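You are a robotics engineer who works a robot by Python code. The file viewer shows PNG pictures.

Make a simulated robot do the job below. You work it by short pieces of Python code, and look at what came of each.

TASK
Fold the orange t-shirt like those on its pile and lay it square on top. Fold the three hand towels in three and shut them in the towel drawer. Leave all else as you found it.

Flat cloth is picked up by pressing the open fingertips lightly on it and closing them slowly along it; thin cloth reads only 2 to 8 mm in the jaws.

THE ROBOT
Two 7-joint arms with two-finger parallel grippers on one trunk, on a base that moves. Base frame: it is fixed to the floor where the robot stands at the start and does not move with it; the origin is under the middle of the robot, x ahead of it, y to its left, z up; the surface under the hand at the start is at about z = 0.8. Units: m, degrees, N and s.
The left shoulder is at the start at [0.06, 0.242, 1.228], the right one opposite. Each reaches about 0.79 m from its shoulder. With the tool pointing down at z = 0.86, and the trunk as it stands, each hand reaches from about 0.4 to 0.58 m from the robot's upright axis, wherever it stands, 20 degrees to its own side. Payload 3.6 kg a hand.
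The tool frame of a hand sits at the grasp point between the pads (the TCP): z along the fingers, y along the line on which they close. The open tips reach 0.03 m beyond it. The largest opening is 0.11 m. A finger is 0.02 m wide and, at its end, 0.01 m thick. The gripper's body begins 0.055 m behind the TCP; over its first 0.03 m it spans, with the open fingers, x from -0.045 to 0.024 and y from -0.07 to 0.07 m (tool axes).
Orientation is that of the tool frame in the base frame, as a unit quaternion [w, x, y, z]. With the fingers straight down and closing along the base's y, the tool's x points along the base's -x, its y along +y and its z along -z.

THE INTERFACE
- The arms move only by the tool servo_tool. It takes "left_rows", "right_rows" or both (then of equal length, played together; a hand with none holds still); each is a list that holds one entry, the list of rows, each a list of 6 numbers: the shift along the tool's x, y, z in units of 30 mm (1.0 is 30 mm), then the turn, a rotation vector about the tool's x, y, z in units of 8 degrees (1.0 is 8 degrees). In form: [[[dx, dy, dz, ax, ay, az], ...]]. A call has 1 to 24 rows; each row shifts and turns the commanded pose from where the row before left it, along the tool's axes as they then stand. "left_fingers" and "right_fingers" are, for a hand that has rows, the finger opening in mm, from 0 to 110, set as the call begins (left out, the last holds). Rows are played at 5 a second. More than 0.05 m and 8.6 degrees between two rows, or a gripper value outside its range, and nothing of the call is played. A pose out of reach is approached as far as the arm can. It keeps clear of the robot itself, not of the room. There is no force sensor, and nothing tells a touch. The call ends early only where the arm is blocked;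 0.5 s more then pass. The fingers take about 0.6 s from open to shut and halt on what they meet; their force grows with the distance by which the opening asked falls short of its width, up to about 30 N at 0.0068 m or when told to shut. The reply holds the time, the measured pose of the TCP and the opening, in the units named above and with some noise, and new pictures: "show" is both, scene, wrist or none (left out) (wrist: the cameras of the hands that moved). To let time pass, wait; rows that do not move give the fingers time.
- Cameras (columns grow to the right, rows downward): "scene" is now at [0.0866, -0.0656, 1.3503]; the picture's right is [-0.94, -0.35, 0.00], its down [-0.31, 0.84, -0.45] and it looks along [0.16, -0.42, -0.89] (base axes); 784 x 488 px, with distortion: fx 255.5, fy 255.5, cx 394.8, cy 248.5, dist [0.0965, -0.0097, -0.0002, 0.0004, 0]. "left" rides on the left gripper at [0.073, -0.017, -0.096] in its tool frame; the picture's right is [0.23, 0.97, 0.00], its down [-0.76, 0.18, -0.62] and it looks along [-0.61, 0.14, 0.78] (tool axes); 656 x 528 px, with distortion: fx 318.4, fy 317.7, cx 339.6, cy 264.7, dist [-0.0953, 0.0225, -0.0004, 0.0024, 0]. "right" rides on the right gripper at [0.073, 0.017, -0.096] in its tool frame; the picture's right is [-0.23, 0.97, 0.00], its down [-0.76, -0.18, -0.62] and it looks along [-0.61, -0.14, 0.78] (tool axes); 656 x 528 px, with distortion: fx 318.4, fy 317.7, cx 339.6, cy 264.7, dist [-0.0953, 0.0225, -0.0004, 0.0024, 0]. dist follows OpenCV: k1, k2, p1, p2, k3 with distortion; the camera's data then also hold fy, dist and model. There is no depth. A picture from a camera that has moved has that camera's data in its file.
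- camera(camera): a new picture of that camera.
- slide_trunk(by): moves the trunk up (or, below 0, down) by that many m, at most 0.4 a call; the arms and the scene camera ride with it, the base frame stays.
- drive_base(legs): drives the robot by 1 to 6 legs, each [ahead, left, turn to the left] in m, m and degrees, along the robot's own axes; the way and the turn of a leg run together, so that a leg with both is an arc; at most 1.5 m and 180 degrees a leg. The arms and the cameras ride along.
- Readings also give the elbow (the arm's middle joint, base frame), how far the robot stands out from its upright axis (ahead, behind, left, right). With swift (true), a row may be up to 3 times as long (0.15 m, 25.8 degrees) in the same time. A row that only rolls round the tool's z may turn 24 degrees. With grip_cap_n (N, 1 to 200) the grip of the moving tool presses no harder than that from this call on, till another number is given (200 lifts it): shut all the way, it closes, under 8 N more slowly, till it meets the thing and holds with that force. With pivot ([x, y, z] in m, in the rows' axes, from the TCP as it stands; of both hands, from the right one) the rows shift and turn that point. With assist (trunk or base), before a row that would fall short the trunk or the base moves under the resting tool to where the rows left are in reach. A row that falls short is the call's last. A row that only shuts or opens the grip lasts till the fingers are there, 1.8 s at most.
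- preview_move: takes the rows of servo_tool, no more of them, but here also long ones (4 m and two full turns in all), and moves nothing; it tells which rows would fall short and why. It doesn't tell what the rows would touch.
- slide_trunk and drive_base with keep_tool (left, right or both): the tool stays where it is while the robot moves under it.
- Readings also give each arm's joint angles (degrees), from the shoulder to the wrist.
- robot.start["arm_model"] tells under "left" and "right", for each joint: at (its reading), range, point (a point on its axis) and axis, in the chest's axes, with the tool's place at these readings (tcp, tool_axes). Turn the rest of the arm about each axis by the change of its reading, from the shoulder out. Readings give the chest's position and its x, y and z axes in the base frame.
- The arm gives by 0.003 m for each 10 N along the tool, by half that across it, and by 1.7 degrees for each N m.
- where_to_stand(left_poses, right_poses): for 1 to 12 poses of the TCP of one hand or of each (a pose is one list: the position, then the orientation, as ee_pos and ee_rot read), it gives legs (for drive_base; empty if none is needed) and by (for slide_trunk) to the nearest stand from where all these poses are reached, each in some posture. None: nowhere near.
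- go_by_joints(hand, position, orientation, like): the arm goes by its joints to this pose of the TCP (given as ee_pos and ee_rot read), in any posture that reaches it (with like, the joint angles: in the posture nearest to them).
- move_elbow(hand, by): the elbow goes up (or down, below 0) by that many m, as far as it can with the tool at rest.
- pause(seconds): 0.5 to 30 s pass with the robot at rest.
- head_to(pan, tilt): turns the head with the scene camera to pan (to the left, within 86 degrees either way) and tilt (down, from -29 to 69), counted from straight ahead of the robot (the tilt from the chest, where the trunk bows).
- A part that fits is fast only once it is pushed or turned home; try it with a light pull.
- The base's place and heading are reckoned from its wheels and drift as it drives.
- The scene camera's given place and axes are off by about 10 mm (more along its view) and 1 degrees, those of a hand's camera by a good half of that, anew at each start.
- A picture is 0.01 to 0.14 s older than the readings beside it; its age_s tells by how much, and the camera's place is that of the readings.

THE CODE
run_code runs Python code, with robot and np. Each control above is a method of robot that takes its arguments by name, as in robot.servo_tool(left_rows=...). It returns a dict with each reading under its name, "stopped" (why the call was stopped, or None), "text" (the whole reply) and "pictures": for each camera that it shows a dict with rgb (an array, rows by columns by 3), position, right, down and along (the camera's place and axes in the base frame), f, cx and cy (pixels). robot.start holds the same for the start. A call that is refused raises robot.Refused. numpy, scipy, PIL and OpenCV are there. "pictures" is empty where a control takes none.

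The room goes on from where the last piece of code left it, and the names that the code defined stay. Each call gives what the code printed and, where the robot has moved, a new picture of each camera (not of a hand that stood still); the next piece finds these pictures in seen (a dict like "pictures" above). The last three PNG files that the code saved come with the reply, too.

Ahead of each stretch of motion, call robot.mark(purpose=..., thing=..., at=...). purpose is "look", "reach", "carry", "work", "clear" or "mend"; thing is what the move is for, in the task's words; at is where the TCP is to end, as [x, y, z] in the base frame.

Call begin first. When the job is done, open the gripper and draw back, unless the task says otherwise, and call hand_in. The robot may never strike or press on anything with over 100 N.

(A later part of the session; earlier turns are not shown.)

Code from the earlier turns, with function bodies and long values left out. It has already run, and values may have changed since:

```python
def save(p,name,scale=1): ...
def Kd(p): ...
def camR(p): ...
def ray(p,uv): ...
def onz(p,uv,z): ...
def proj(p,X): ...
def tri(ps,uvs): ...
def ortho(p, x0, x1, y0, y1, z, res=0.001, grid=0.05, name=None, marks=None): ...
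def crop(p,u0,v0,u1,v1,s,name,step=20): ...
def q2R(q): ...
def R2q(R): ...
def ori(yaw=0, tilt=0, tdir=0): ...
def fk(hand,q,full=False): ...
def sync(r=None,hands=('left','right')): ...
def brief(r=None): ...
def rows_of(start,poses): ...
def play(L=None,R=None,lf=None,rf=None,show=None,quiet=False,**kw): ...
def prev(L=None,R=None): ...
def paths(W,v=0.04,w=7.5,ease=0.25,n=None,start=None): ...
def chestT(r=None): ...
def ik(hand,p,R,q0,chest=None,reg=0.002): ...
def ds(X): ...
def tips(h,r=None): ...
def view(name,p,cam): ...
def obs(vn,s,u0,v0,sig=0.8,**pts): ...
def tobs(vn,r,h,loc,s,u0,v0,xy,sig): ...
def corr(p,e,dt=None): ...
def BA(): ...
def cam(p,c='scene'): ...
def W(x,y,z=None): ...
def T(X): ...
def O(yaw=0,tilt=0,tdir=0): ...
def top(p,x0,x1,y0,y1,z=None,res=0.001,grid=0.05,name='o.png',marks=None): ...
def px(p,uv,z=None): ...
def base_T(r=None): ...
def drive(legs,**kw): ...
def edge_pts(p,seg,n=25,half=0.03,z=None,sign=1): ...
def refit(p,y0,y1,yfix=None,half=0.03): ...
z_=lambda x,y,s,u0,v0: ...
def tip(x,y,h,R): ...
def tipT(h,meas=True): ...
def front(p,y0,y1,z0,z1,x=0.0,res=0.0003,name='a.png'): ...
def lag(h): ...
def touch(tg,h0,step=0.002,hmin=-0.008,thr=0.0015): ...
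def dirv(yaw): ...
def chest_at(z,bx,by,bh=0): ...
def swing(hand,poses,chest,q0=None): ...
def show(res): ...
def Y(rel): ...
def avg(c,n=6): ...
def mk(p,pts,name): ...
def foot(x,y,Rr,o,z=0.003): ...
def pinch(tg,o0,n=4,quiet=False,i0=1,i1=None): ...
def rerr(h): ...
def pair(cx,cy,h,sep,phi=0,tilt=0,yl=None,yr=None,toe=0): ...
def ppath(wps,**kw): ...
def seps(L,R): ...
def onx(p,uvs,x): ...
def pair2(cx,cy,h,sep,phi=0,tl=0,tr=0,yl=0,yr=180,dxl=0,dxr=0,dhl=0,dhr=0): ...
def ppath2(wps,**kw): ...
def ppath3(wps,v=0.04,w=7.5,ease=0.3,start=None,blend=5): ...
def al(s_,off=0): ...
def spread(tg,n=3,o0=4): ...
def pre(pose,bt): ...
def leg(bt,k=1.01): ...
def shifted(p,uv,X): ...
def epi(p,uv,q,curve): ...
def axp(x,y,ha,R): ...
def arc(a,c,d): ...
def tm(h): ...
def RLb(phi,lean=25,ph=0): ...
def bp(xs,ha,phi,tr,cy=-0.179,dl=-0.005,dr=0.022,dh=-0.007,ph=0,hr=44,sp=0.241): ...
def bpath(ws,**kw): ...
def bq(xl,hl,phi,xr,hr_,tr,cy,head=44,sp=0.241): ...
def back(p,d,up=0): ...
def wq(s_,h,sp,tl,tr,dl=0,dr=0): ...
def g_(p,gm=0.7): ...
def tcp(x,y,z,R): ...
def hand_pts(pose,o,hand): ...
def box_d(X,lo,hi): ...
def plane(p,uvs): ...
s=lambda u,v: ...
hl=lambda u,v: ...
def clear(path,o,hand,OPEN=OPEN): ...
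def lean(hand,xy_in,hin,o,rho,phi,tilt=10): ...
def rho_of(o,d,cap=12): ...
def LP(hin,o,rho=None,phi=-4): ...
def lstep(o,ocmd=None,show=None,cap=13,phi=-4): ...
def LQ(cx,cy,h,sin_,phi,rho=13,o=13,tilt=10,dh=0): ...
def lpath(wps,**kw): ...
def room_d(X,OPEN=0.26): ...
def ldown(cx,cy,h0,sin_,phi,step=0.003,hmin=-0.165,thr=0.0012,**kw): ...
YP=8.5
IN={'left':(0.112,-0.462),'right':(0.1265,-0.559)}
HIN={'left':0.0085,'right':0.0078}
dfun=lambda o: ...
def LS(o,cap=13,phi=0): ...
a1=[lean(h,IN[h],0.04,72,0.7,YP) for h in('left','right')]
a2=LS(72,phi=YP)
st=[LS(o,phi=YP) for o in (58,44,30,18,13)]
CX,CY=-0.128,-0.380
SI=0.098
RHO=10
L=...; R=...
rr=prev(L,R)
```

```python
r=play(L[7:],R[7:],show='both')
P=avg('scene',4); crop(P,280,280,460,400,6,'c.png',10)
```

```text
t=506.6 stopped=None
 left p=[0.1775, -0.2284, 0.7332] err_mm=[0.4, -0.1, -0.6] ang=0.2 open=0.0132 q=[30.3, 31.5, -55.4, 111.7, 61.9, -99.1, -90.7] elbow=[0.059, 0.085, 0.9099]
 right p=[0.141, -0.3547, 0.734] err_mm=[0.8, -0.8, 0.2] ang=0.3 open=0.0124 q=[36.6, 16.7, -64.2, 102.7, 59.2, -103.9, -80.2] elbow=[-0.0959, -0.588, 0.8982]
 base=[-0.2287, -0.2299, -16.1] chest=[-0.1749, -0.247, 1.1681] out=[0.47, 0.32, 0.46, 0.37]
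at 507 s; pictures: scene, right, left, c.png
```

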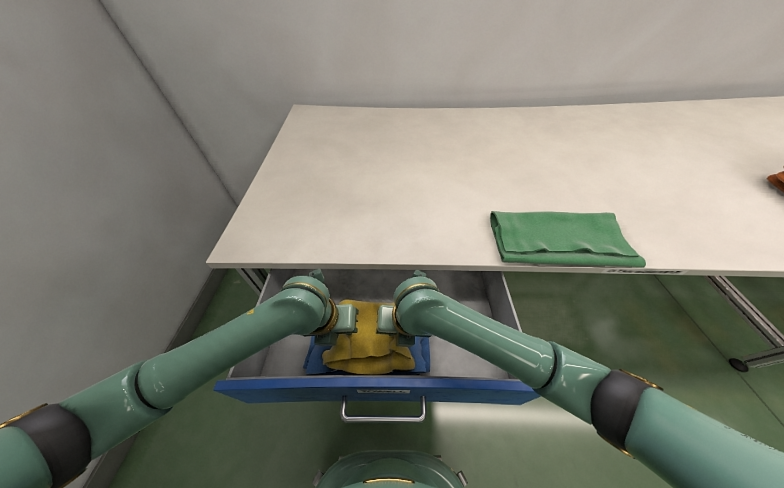

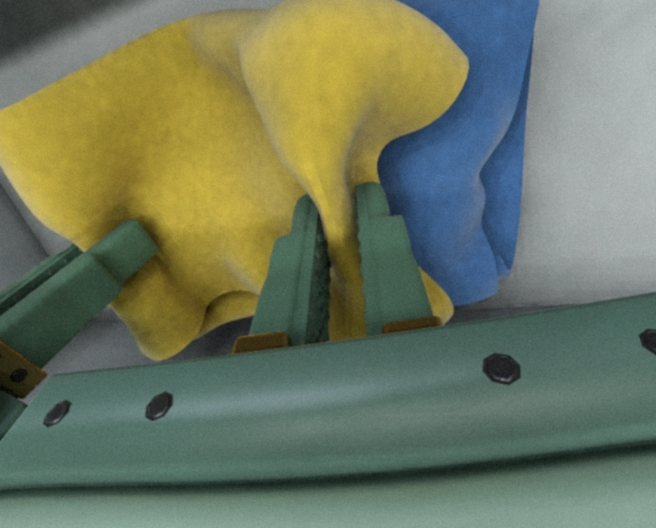

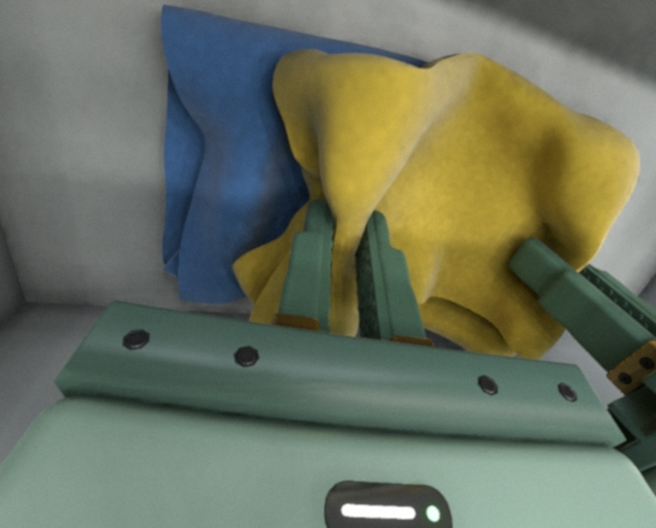

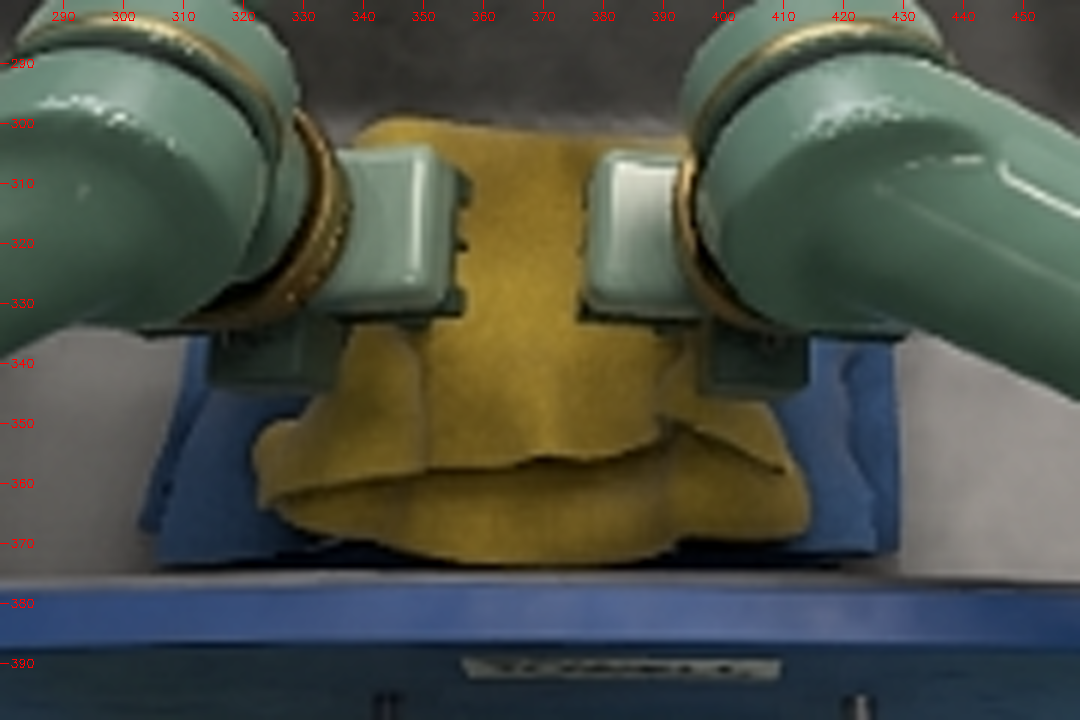

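```python
L,R=lpath([(CX,CY,-0.104,0.084,0,11),(CX,CY,-0.118,0.072,0,12)],v=0.006,ease=0.3)
print(len(L)); rr=prev(L,R)
if 'every row' in rr['text']:
    r=play(L,R,show='both'); print(lag('left'),lag('right'))
    P=avg('scene',4); crop(P,280,280,460,400,6,'c.png',10)
```

```text
6
PREVIEW: every row is in reach
t=508.2 stopped=None
 left p=[0.1752, -0.2401, 0.71] err_mm=[1.5, -0.2, -0.2] ang=0.4 open=0.0131 q=[29.4, 29.6, -56.3, 106.9, 58.6, -92.7, -94.9] elbow=[0.0539, 0.0771, 0.9039]
 right p=[0.1435, -0.3428, 0.711] err_mm=[-0.1, -0.5, 0.8] ang=0.2 open=0.0124 q=[35.5, 15.5, -65.3, 98.2, 55.1, -96.1, -84.0] elbow=[-0.0991, -0.5811, 0.8941]
 base=[-0.2287, -0.2299, -16.1] chest=[-0.175, -0.247, 1.1681] out=[0.47, 0.32, 0.44, 0.36]
-0.0002441175560534692 0.0007558824439467537
at 508 s; pictures: scene, right, left, c.png
```

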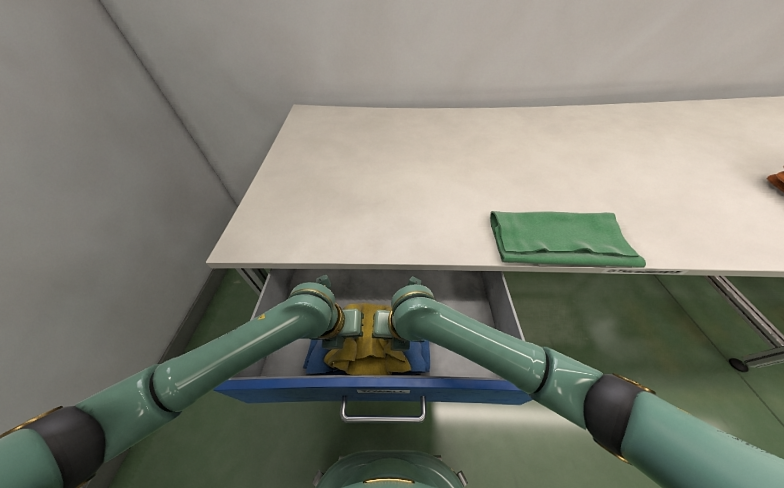

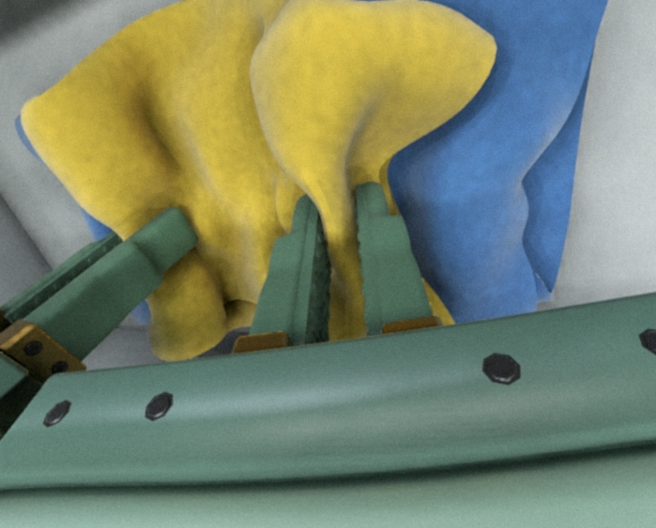

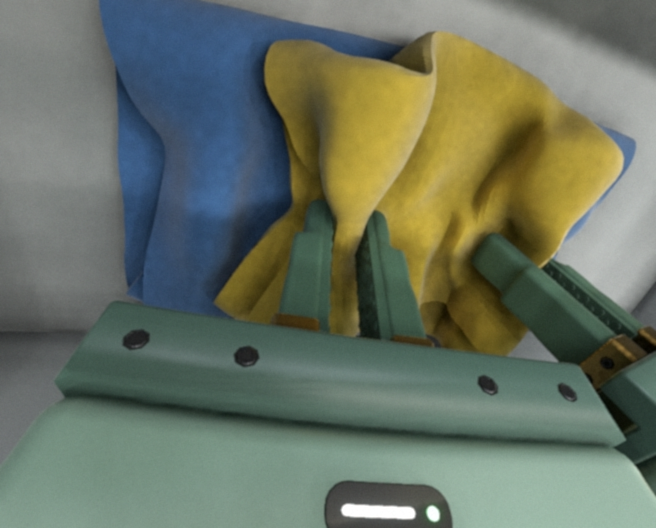

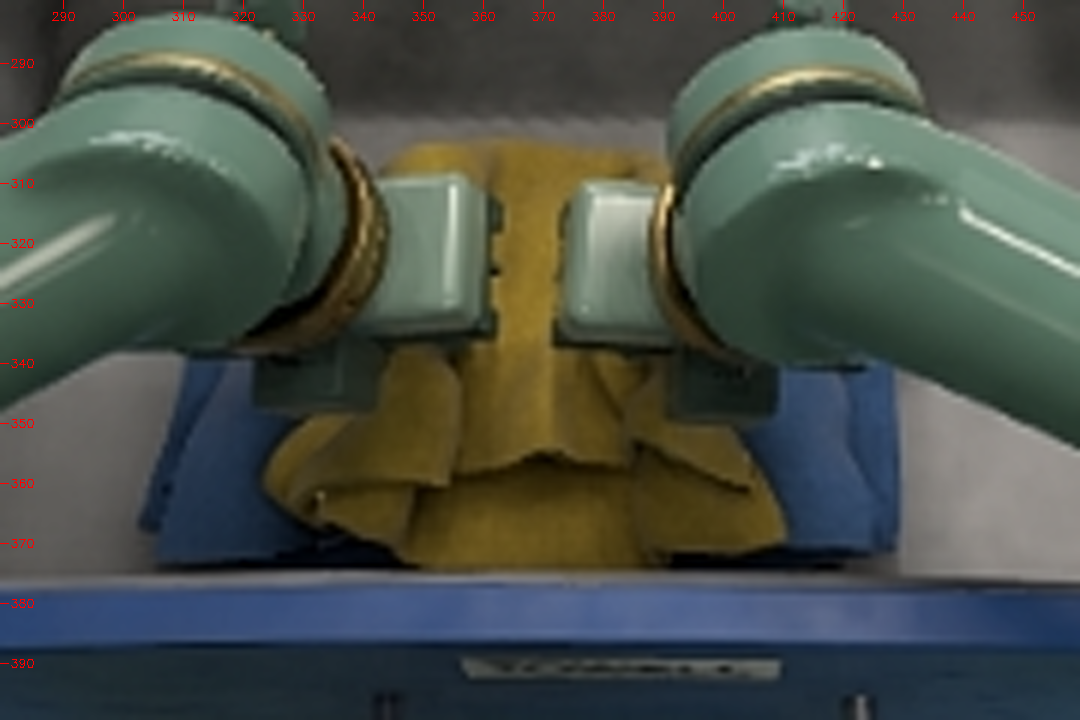

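```python
q=LQ(CX,CY,-0.125,0.072,0,12,dh=0.002); r=play([q[0]]*2,[q[1]]*2,quiet=True,show='both'); print(lag('left'),lag('right'),rerr('left'),rerr('right'))
```

```text
0.0016558824439466546 0.0014558824439466767 [ 0.02 -0.04  0.34] [-0.   -0.17  0.13]
at 509 s; pictures: scene, right, left
```

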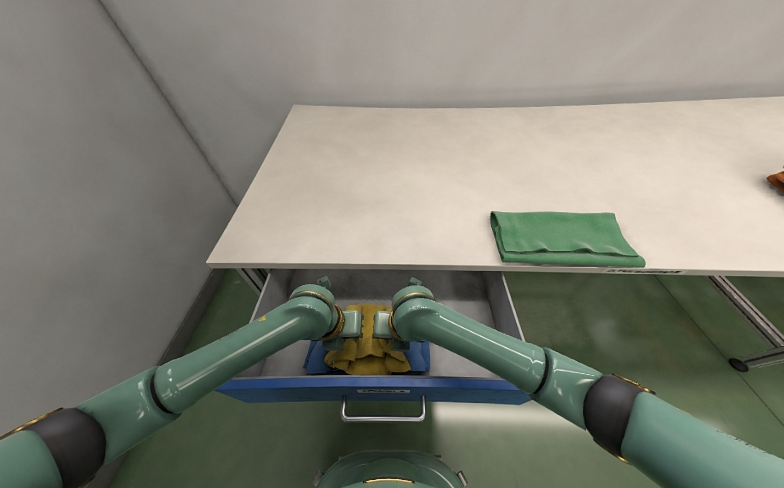

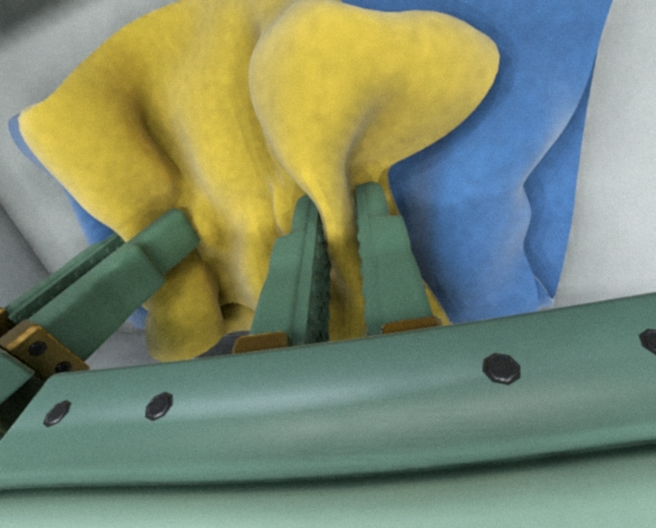

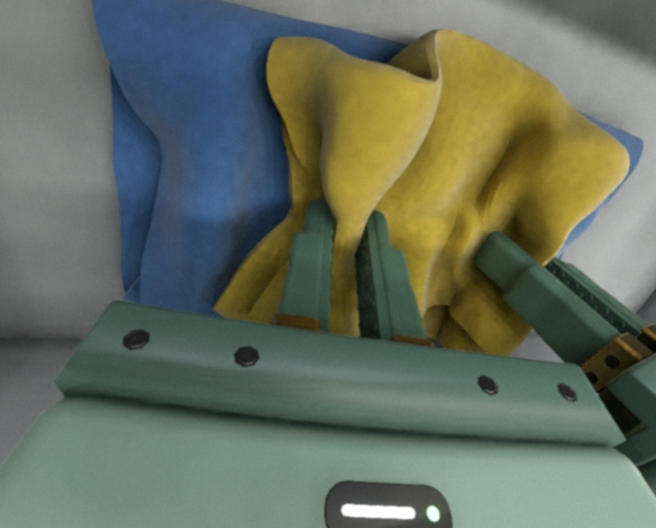

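```python
robot.mark(purpose='clear',thing='yellow hand towel (let go, spreading its ends)',at=[float(v) for v in LQ(CX,CY,-0.127,SI,0,2,72)[1][0]])
L,R=lpath([(CX,CY,-0.1245,SI,0,10,13,10,0.0015)],n=3,ease=0.3); r=play(L,R,quiet=True); print(lag('left'),lag('right'))
IN={'left':(CX,CY+SI/2),'right':(CX,CY-SI/2)}; HIN={'left':-0.127,'right':-0.1255}; dfun=lambda o:0.004
lstep(26); r=lstep(42,show='both')
```

```text
0.0009650829547117601 0.001365082954711716
511.2 26 0.0241 0.0288 lag 0.0001 0.0005 [ 0.11 -0.   -0.01] [ 0.36  0.11 -0.05]
512.7 42 0.0422 0.042 lag 0.0000 0.0000 [-0.01 -0.22 -0.1 ] [ 0.13  0.27 -0.03]
at 513 s; pictures: scene, right, left
```

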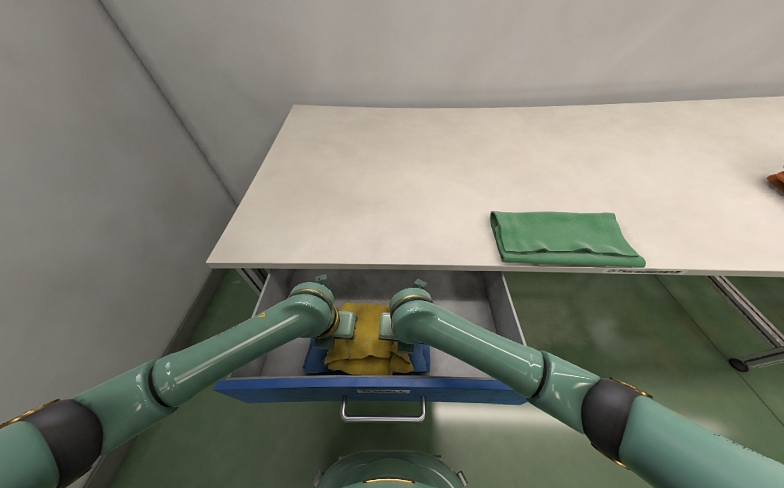

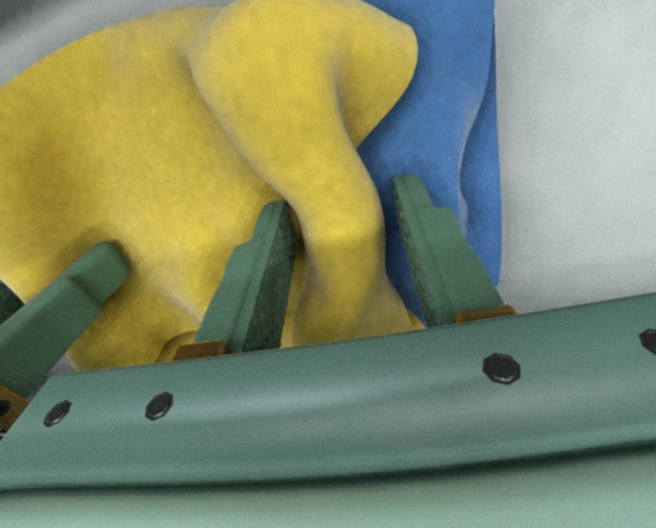

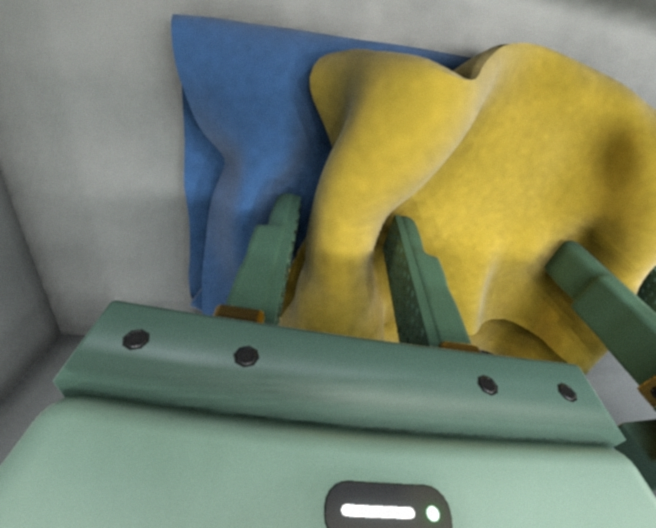

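```python
robot.mark(purpose='mend',thing='yellow hand towel (ends stayed rolled up)',at=[float(v) for v in lean('right',(CX,-0.508),-0.095,13,8,0)[0]])
r=play(None,[lean('right',(CX,-0.4335),-0.1225,30,5,0)],rf=30,quiet=True)
r=play(None,[lean('right',(CX,-0.438),-0.122,13,7,0)],rf=0,quiet=True,show='both'); print(r['right_opening'],lag('right'))
```

```text
0.0126 0.00024100131172566375
at 515 s; pictures: scene, right
```

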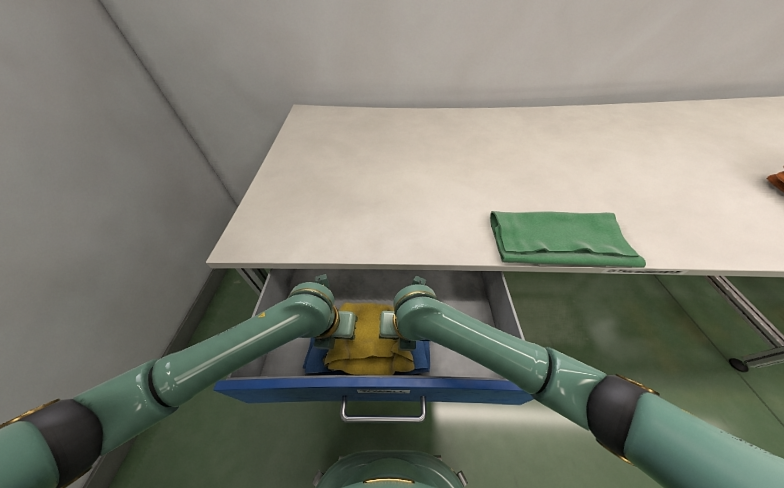

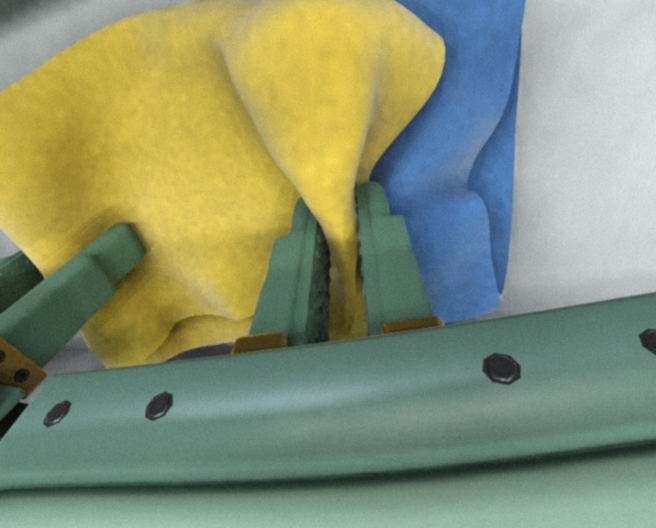

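```python
L,R=paths({'left':[lean('left',(CX,-0.329),-0.085,42,3,0),lean('left',(CX,-0.335),-0.068,42,1,0),lean('left',(CX,-0.345),-0.068,42,0,0)],
           'right':[lean('right',(CX,-0.437),-0.098,13,7,0),lean('right',(CX,-0.455),-0.088,13,6,0),lean('right',(CX,-0.505),-0.088,13,4,0)]},v=0.014,ease=0.4)
print(len(L)); rr=prev(L,R); clear(R,0.013,'right')
if 'every row' in rr['text']:
    r=play(L,R,show='both')
    P=avg('scene',4); crop(P,280,280,480,400,5,'c.png',10)
```

```text
11
PREVIEW: every row is in reach
right {'table': (np.float64(0.045), 0), 'front': (np.float64(0.038), 0), 'sideL': (np.float64(0.257), 1), 'sideR': (np.float64(0.114), 10), 'bar': (np.float64(0.116), 0)}
t=517.7 stopped=None
 left p=[0.1763, -0.2328, 0.7633] err_mm=[0.5, -0.2, 0.0] ang=0.3 open=0.0421 q=[35.2, 26.6, -58.1, 113.7, 69.5, -121.6, -76.5] elbow=[0.0768, 0.0549, 0.9099]
 right p=[0.1201, -0.4257, 0.7424] err_mm=[0.5, -1.7, -0.0] ang=0.4 open=0.0125 q=[35.8, 26.3, -61.6, 110.2, 64.3, -110.1, -79.7] elbow=[-0.1191, -0.6353, 0.9102]
 base=[-0.2287, -0.2299, -16.1] chest=[-0.1747, -0.247, 1.1679] out=[0.47, 0.32, 0.43, 0.43]
at 518 s; pictures: scene, right, left, c.png
```

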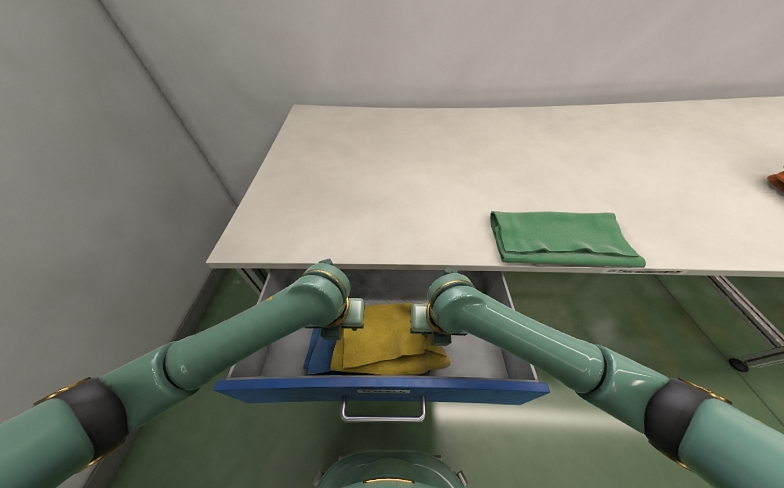

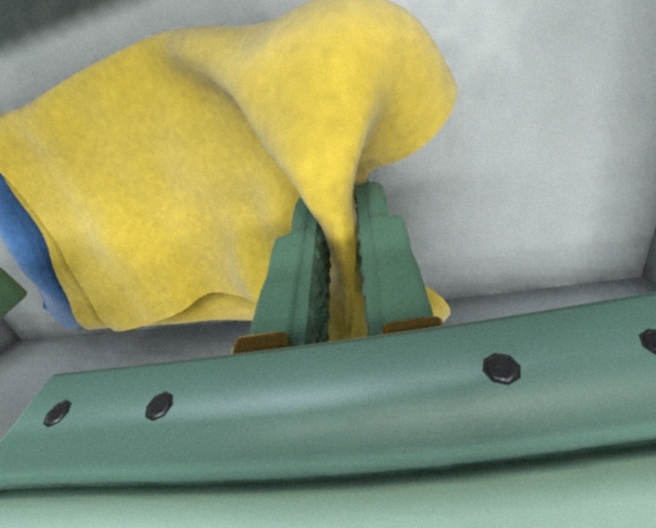

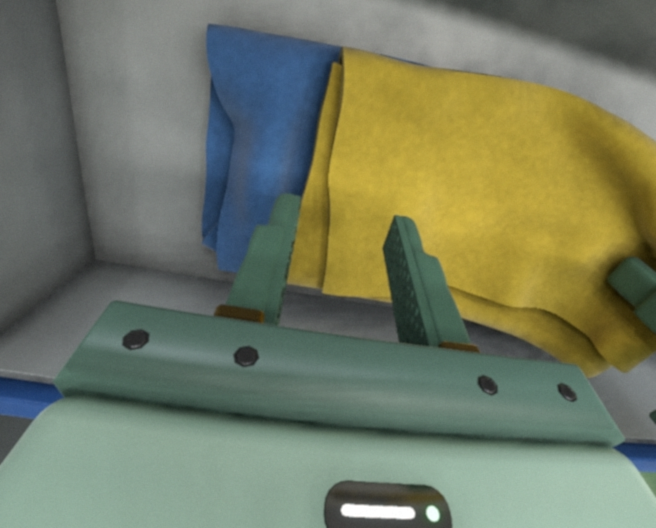

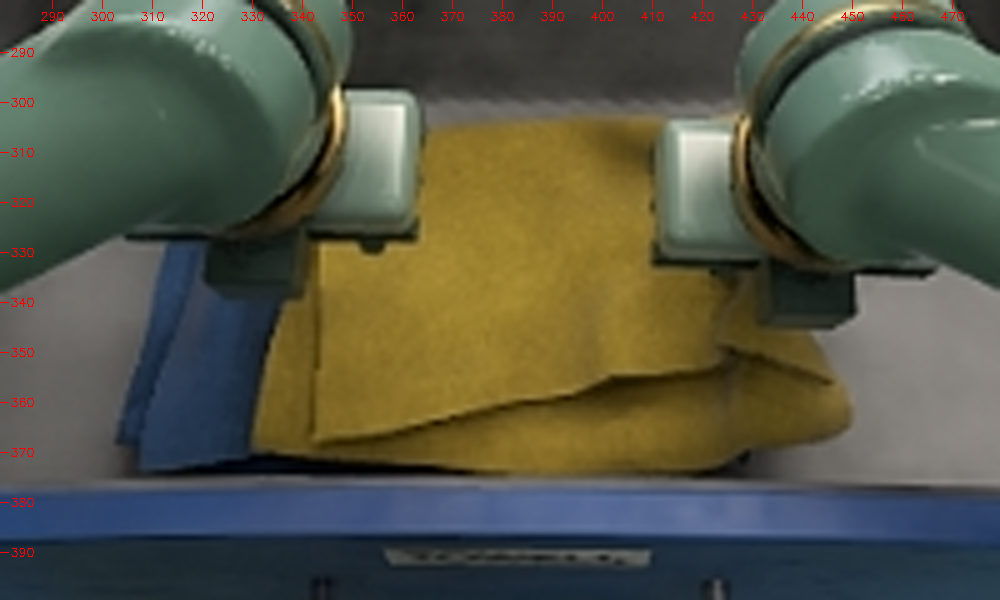

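```python
HL=avg('left',4)
top(HL,-0.24,-0.02,-0.46,-0.2,z=0.672,res=0.0004,grid=0.02,name='a.png')
```

```text
at 518 s; pictures: a.png
```

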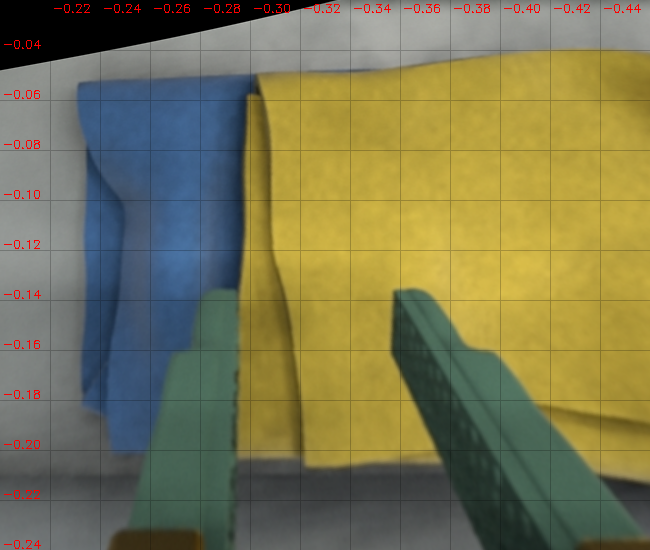

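```python
L,R=paths({'left':[lean('left',(CX,-0.355),-0.095,42,4,0),lean('left',(CX,-0.357),-0.115,42,5,0),lean('left',(CX,-0.357),-0.1285,42,5,0)],
           'right':[lean('right',(CX,-0.504),-0.108,13,4,0),lean('right',(CX,-0.489),-0.120,13,7,0),lean('right',(CX,-0.478),-0.127,13,10,0)]},v=0.011,w=3,ease=0.4)
print(len(L)); rr=prev(L,R)
if 'every row' in rr['text']:
    r=play(L+L[-1:],R+R[-1:],show='both'); print(lag('left'),lag('right'),rerr('left'),rerr('right'))
```

```text
8
PREVIEW: every row is in reach
t=519.7 stopped=None
 left p=[0.1738, -0.2422, 0.7008] err_mm=[0.6, -0.5, 0.4] ang=0.2 open=0.0421 q=[31.4, 26.4, -59.9, 104.3, 56.7, -100.0, -89.4] elbow=[0.0589, 0.0582, 0.9011]
 right p=[0.1271, -0.4023, 0.7024] err_mm=[0.7, -1.4, 0.6] ang=0.1 open=0.0124 q=[33.3, 24.2, -63.0, 102.9, 56.0, -94.3, -87.9] elbow=[-0.125, -0.6209, 0.9011]
 base=[-0.2287, -0.2299, -16.1] chest=[-0.1749, -0.247, 1.1679] out=[0.47, 0.32, 0.43, 0.42]
0.00039775966905764015 0.0005650829547116931 [ 0.16 -0.03  0.02] [-0.05  0.09  0.01]
at 520 s; pictures: scene, right, left
```

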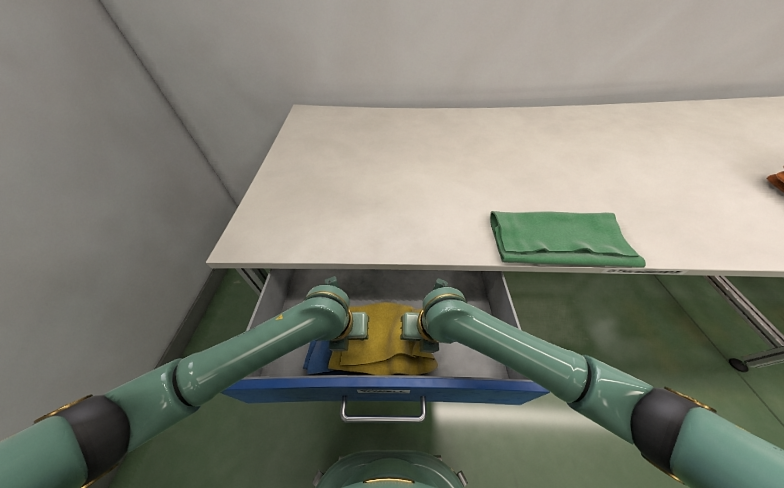

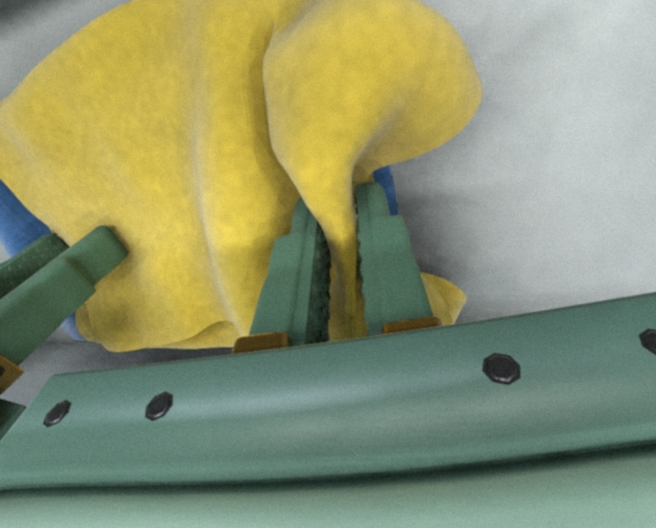

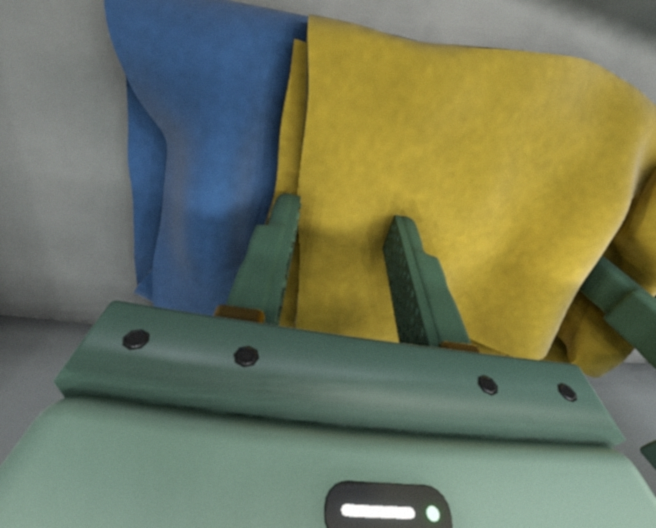

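```python
def lean_o(hand,xy,hout,o,rho,phi=0,tilt=10):
    s=1 if hand=='left' else -1; w=o/1000+0.01; a=np.radians(phi); uu=np.array([-np.sin(a),np.cos(a)])
    return lean(hand,np.array(xy)-s*uu*w*np.cos(np.radians(rho)),hout+w*np.sin(np.radians(rho)),o,rho,phi,tilt)
PIN=(CX,-0.502); hp=-0.134
L,R=paths({'left':[lean('left',(CX,-0.335),-0.1305,42,5,0)],'right':[lean_o('right',PIN,hp,28,13)]},n=3,ease=0.3)
r=play(L,R,rf=28,show='both'); print(lag('left'),lag('right'),rerr('left'),rerr('right'))
```

```text
t=520.7 stopped=None
 left p=[0.1803, -0.221, 0.6989] err_mm=[0.9, -0.4, 0.5] ang=0.2 open=0.0421 q=[30.8, 29.9, -59.1, 105.4, 57.2, -97.5, -91.7] elbow=[0.059, 0.076, 0.9069]
 right p=[0.1281, -0.3982, 0.7008] err_mm=[0.5, -1.4, 0.0] ang=0.1 open=0.0285 q=[31.9, 24.4, -61.3, 102.7, 55.4, -90.5, -90.9] elbow=[-0.132, -0.6209, 0.8979]
 base=[-0.2287, -0.2299, -16.1] chest=[-0.1749, -0.2469, 1.1682] out=[0.47, 0.32, 0.45, 0.42]
0.0004977596690576291 2.4323676920401383e-06 [ 0.15 -0.03  0.13] [-0.03 -0.09 -0.07]
at 521 s; pictures: scene, right, left
```

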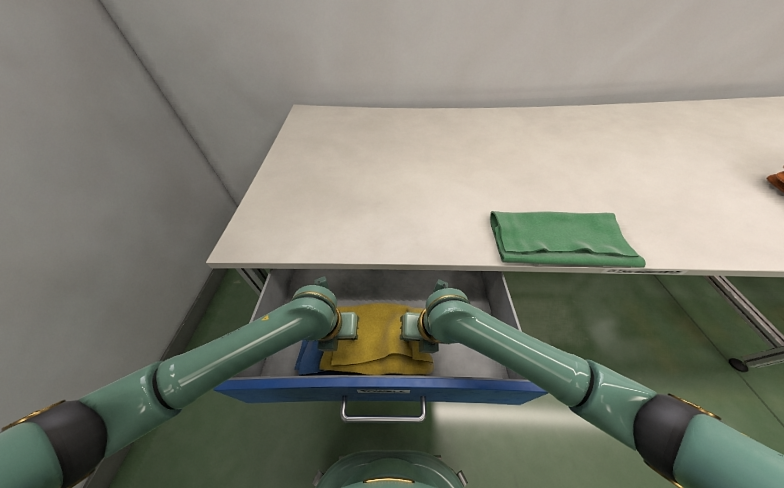

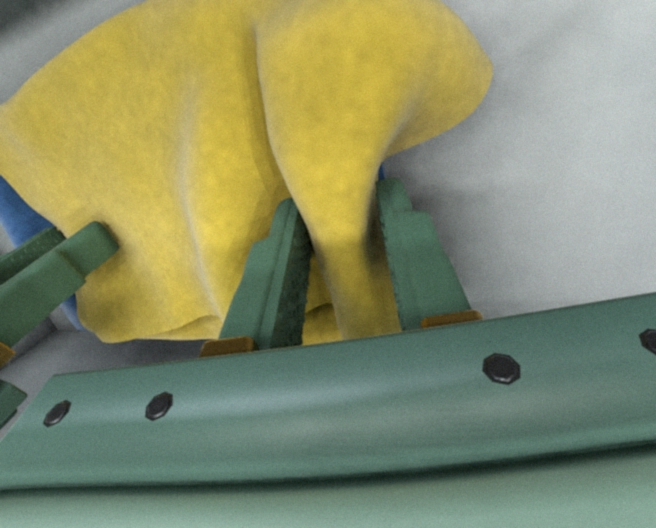

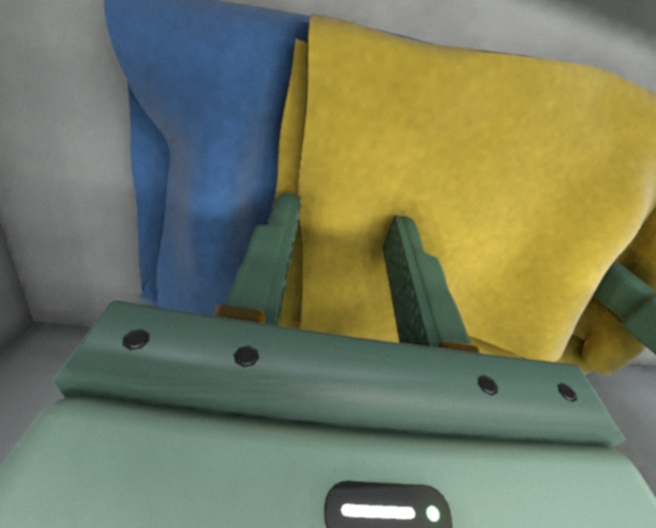

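```python
PIN=(CX,-0.495); hp=-0.138
_,R=paths({'right':[lean_o('right',PIN,hp,66,21)]},n=3,ease=0.3)
rr=prev(None,R); clear(R,0.066,'right')
r=play(None,R,rf=66,quiet=True); print(hp,lag('right'))
while lag('right')<0.0018 and hp>-0.157:
    hp-=0.004 if lag('right')<0.0005 else 0.003
    r=play(None,[lean_o('right',PIN,hp,66,21)]*2,quiet=True,show='both'); print(round(hp,4),lag('right'),rerr('right'))
```

```text
PREVIEW: every row is in reach
right {'table': (np.float64(0.044), 0), 'front': (np.float64(0.037), 2), 'sideL': (np.float64(0.287), 2), 'sideR': (np.float64(0.122), 0), 'bar': (np.float64(0.117), 2)}
-0.138 0.0005636188783625373
-0.141 0.00046361887836254834 [-0.1  -0.19 -0.01]
-0.145 0.0008636188783625043 [ 0.05 -0.08  0.  ]
-0.148 0.0010636188783624823 [ 0.05 -0.08  0.  ]
-0.151 0.0009636188783624933 [ 0.06 -0.1  -0.11]
-0.154 0.0016636188783625272 [ 0.06 -0.1  -0.11]
-0.157 0.002863618878362506 [ 0.08  0.01 -0.13]
at 525 s; pictures: scene, right
```

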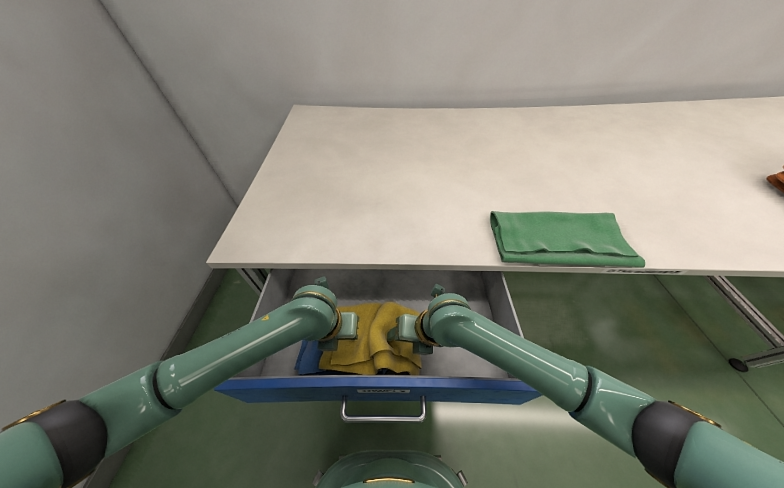

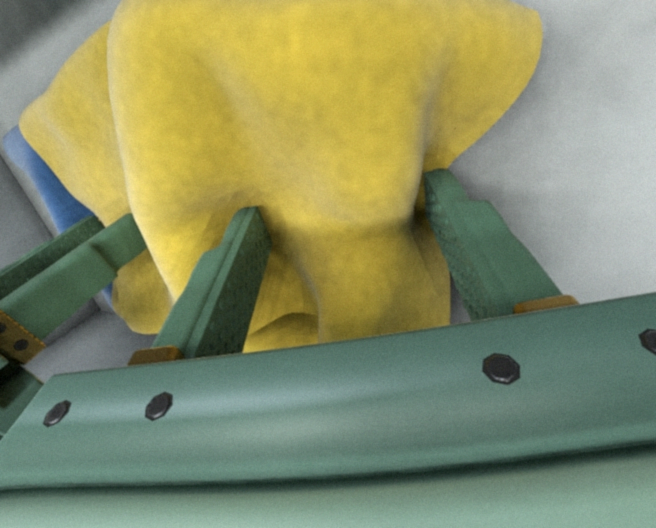

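```python
L,R=paths({'left':[lean('left',(CX,-0.327),-0.1308,42,5,0),lean('left',(CX,-0.292),-0.1308,42,5,0)],'right':[lean_o('right',PIN,-0.156,66,27),lean_o('right',PIN,-0.156,66,28)]},v=0.009,w=3,ease=0.3)
print(len(L)); rr=prev(L,R); clear(R,0.066,'right'); clear(L,0.042,'left')
if 'every row' in rr['text']:
    r=play(L,R,show='both'); print(lag('left'),lag('right'))
    P=avg('scene',4); crop(P,260,280,460,400,5,'c.png',10)
```

```text
8
PREVIEW: every row is in reach
right {'table': (np.float64(0.044), 1), 'front': (np.float64(0.037), 3), 'sideL': (np.float64(0.288), 0), 'sideR': (np.float64(0.1), 7), 'bar': (np.float64(0.116), 0)}
left {'table': (np.float64(0.044), 2), 'front': (np.float64(0.037), 0), 'sideL': (np.float64(0.051), 7), 'sideR': (np.float64(0.331), 0), 'bar': (np.float64(0.113), 4)}
t=527.1 stopped=None
 left p=[0.1927, -0.1797, 0.6987] err_mm=[1.2, -0.4, 0.6] ang=0.2 open=0.0422 q=[28.9, 36.3, -56.3, 107.6, 58.5, -93.5, -96.4] elbow=[0.0547, 0.1099, 0.92]
 right p=[0.1323, -0.384, 0.6913] err_mm=[0.5, -1.4, 1.6] ang=0.2 open=0.0662 q=[28.5, 27.7, -59.0, 100.3, 56.4, -68.0, -104.5] elbow=[-0.1531, -0.633, 0.8982]
 base=[-0.2287, -0.2299, -16.1] chest=[-0.1749, -0.2469, 1.1677] out=[0.47, 0.32, 0.48, 0.44]
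0.0005977596690576181 0.001637589788938687
at 527 s; pictures: scene, right, left, c.png
```

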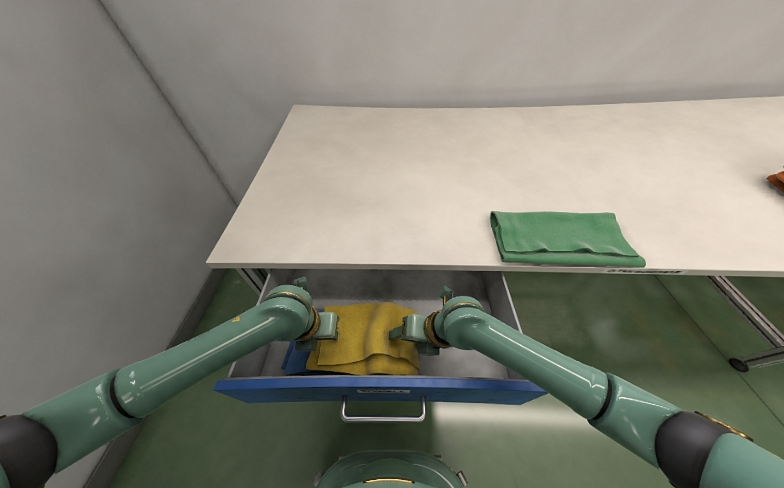

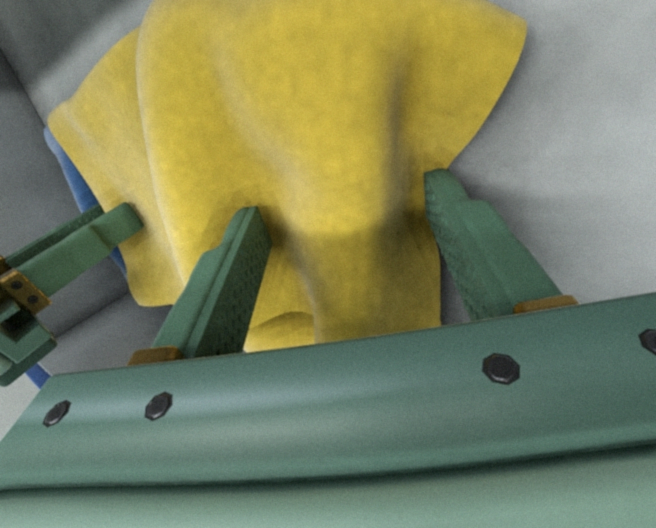

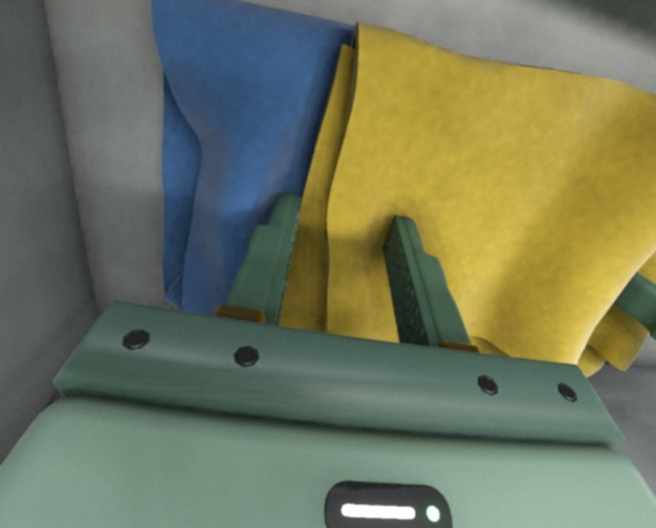

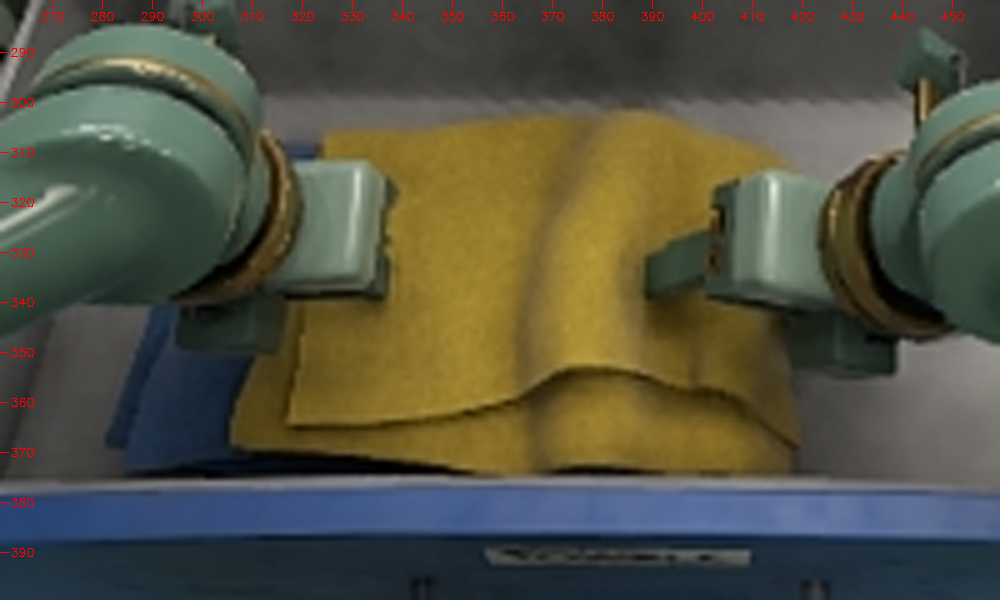

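```python
L,R=paths({'left':[lean('left',(CX,-0.292),-0.1315,42,3,0)]*3,
           'right':[lean_o('right',(CX,-0.499),-0.134,66,24),lean_o('right',(CX,-0.484),-0.132,66,22),lean_o('right',(CX,-0.480),-0.146,66,22)]},v=0.011,w=3,ease=0.3)
print(len(L)); rr=prev(L,R)
if 'every row' in rr['text']:
    r=play(L+L[-1:],R+R[-1:],show='both'); print(lag('left'),lag('right'))
    HR=avg('right',4); crop(g_(HR,0.8),300,0,600,340,3,'a.png')
```

```text
6
PREVIEW: every row is in reach
t=528.7 stopped=None
 left p=[0.1926, -0.1802, 0.6987] err_mm=[1.4, 0.1, 0.3] ang=0.3 open=0.0422 q=[29.4, 35.6, -56.9, 107.4, 58.3, -95.9, -94.9] elbow=[0.057, 0.1059, 0.9183]
 right p=[0.1381, -0.365, 0.698] err_mm=[0.8, -1.1, 0.6] ang=0.4 open=0.0665 q=[31.2, 23.0, -61.6, 100.1, 54.0, -78.2, -95.8] elbow=[-0.1321, -0.6131, 0.894]
 base=[-0.2287, -0.2299, -16.1] chest=[-0.1748, -0.247, 1.1677] out=[0.47, 0.32, 0.48, 0.41]
0.00032050983924880594 0.00063553222017243
at 529 s; pictures: scene, right, a.png
```

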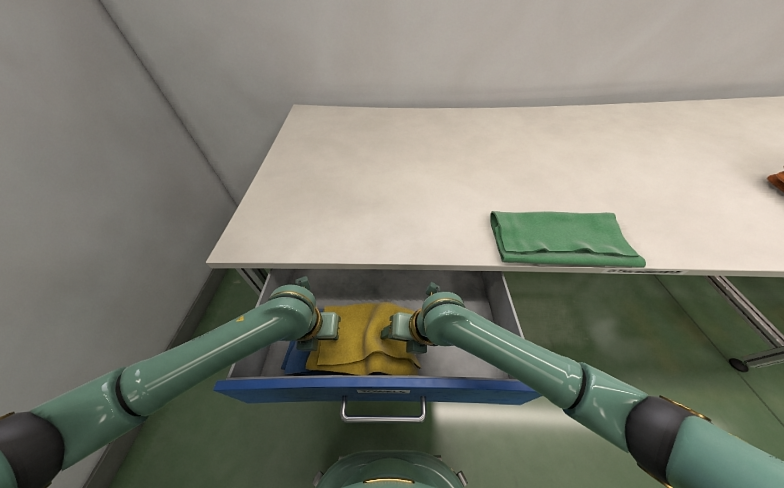

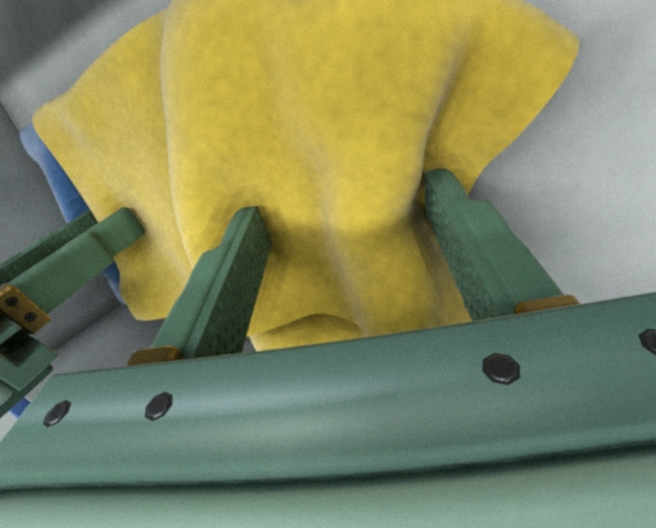

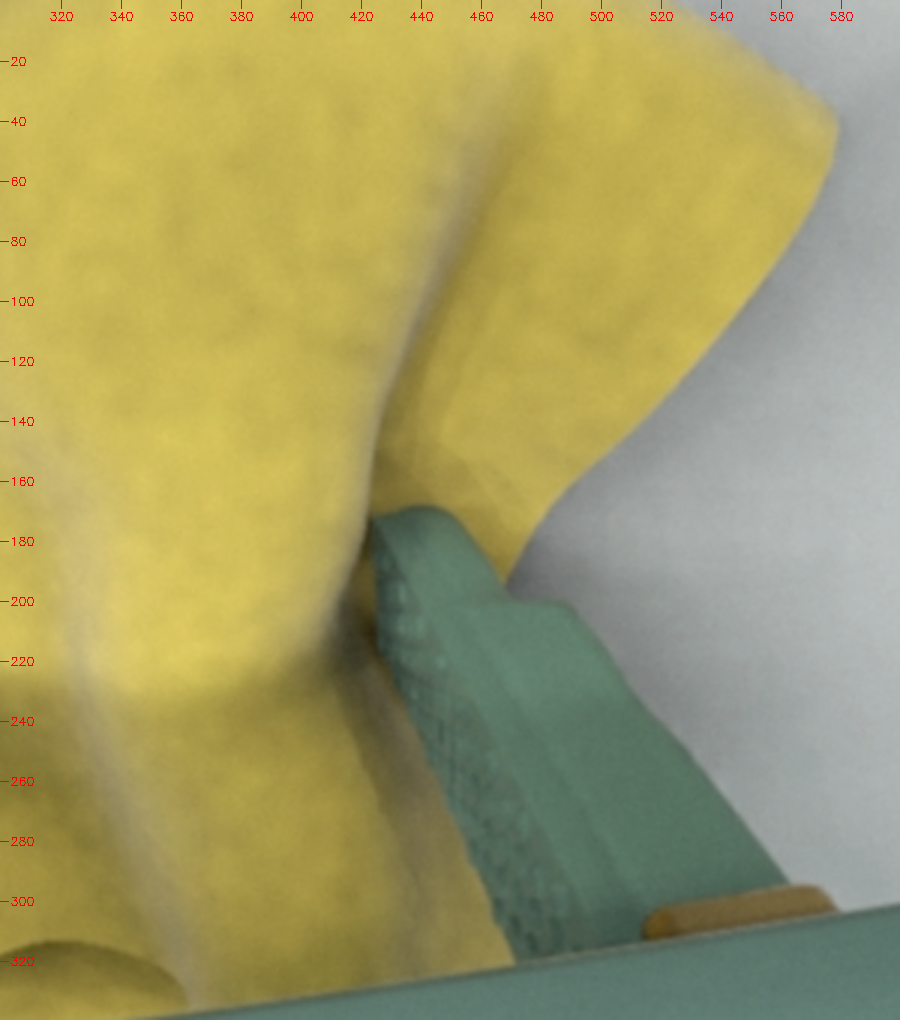

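```python
L,R=paths({'left':[lean('left',(CX,-0.292),-0.1345,42,3,0)],'right':[lean_o('right',(CX,-0.480),-0.150,66,26)]},n=2,ease=0)
r=play(L,R,quiet=True); print(lag('left'),lag('right'))
hq=-0.150 if lag('right')>0.0015 else -0.153
_,R=paths({'right':[lean_o('right',(CX,-0.484),hq,66,27),lean_o('right',(CX,-0.525),hq,66,27)]},v=0.008,w=3,ease=0.3)
clear(R,0.066,'right')
r=play(None,R,show='both'); print(lag('left'),lag('right'))
P=avg('scene',4); crop(P,260,280,460,400,5,'c.png',10)
```

```text
0.00022050983924892797 0.00045123429064664045
right {'table': (np.float64(0.044), 1), 'front': (np.float64(0.037), 7), 'sideL': (np.float64(0.278), 0), 'sideR': (np.float64(0.073), 7), 'bar': (np.float64(0.112), 0)}
t=531.3 stopped=None
 left p=[0.1922, -0.1803, 0.6956] err_mm=[1.0, -0.0, 0.2] ang=0.2 open=0.0421 q=[29.2, 35.4, -57.0, 106.9, 57.8, -95.2, -95.3] elbow=[0.0561, 0.1059, 0.9179]
 right p=[0.1241, -0.411, 0.6936] err_mm=[0.6, -0.4, 1.3] ang=0.2 open=0.0662 q=[28.3, 31.9, -58.3, 102.6, 58.3, -67.8, -105.4] elbow=[-0.163, -0.6521, 0.907]
 base=[-0.2287, -0.2299, -16.1] chest=[-0.175, -0.247, 1.168] out=[0.47, 0.32, 0.48, 0.46]
0.00022050983924892797 0.0012877752430728862
at 531 s; pictures: scene, right, c.png
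```

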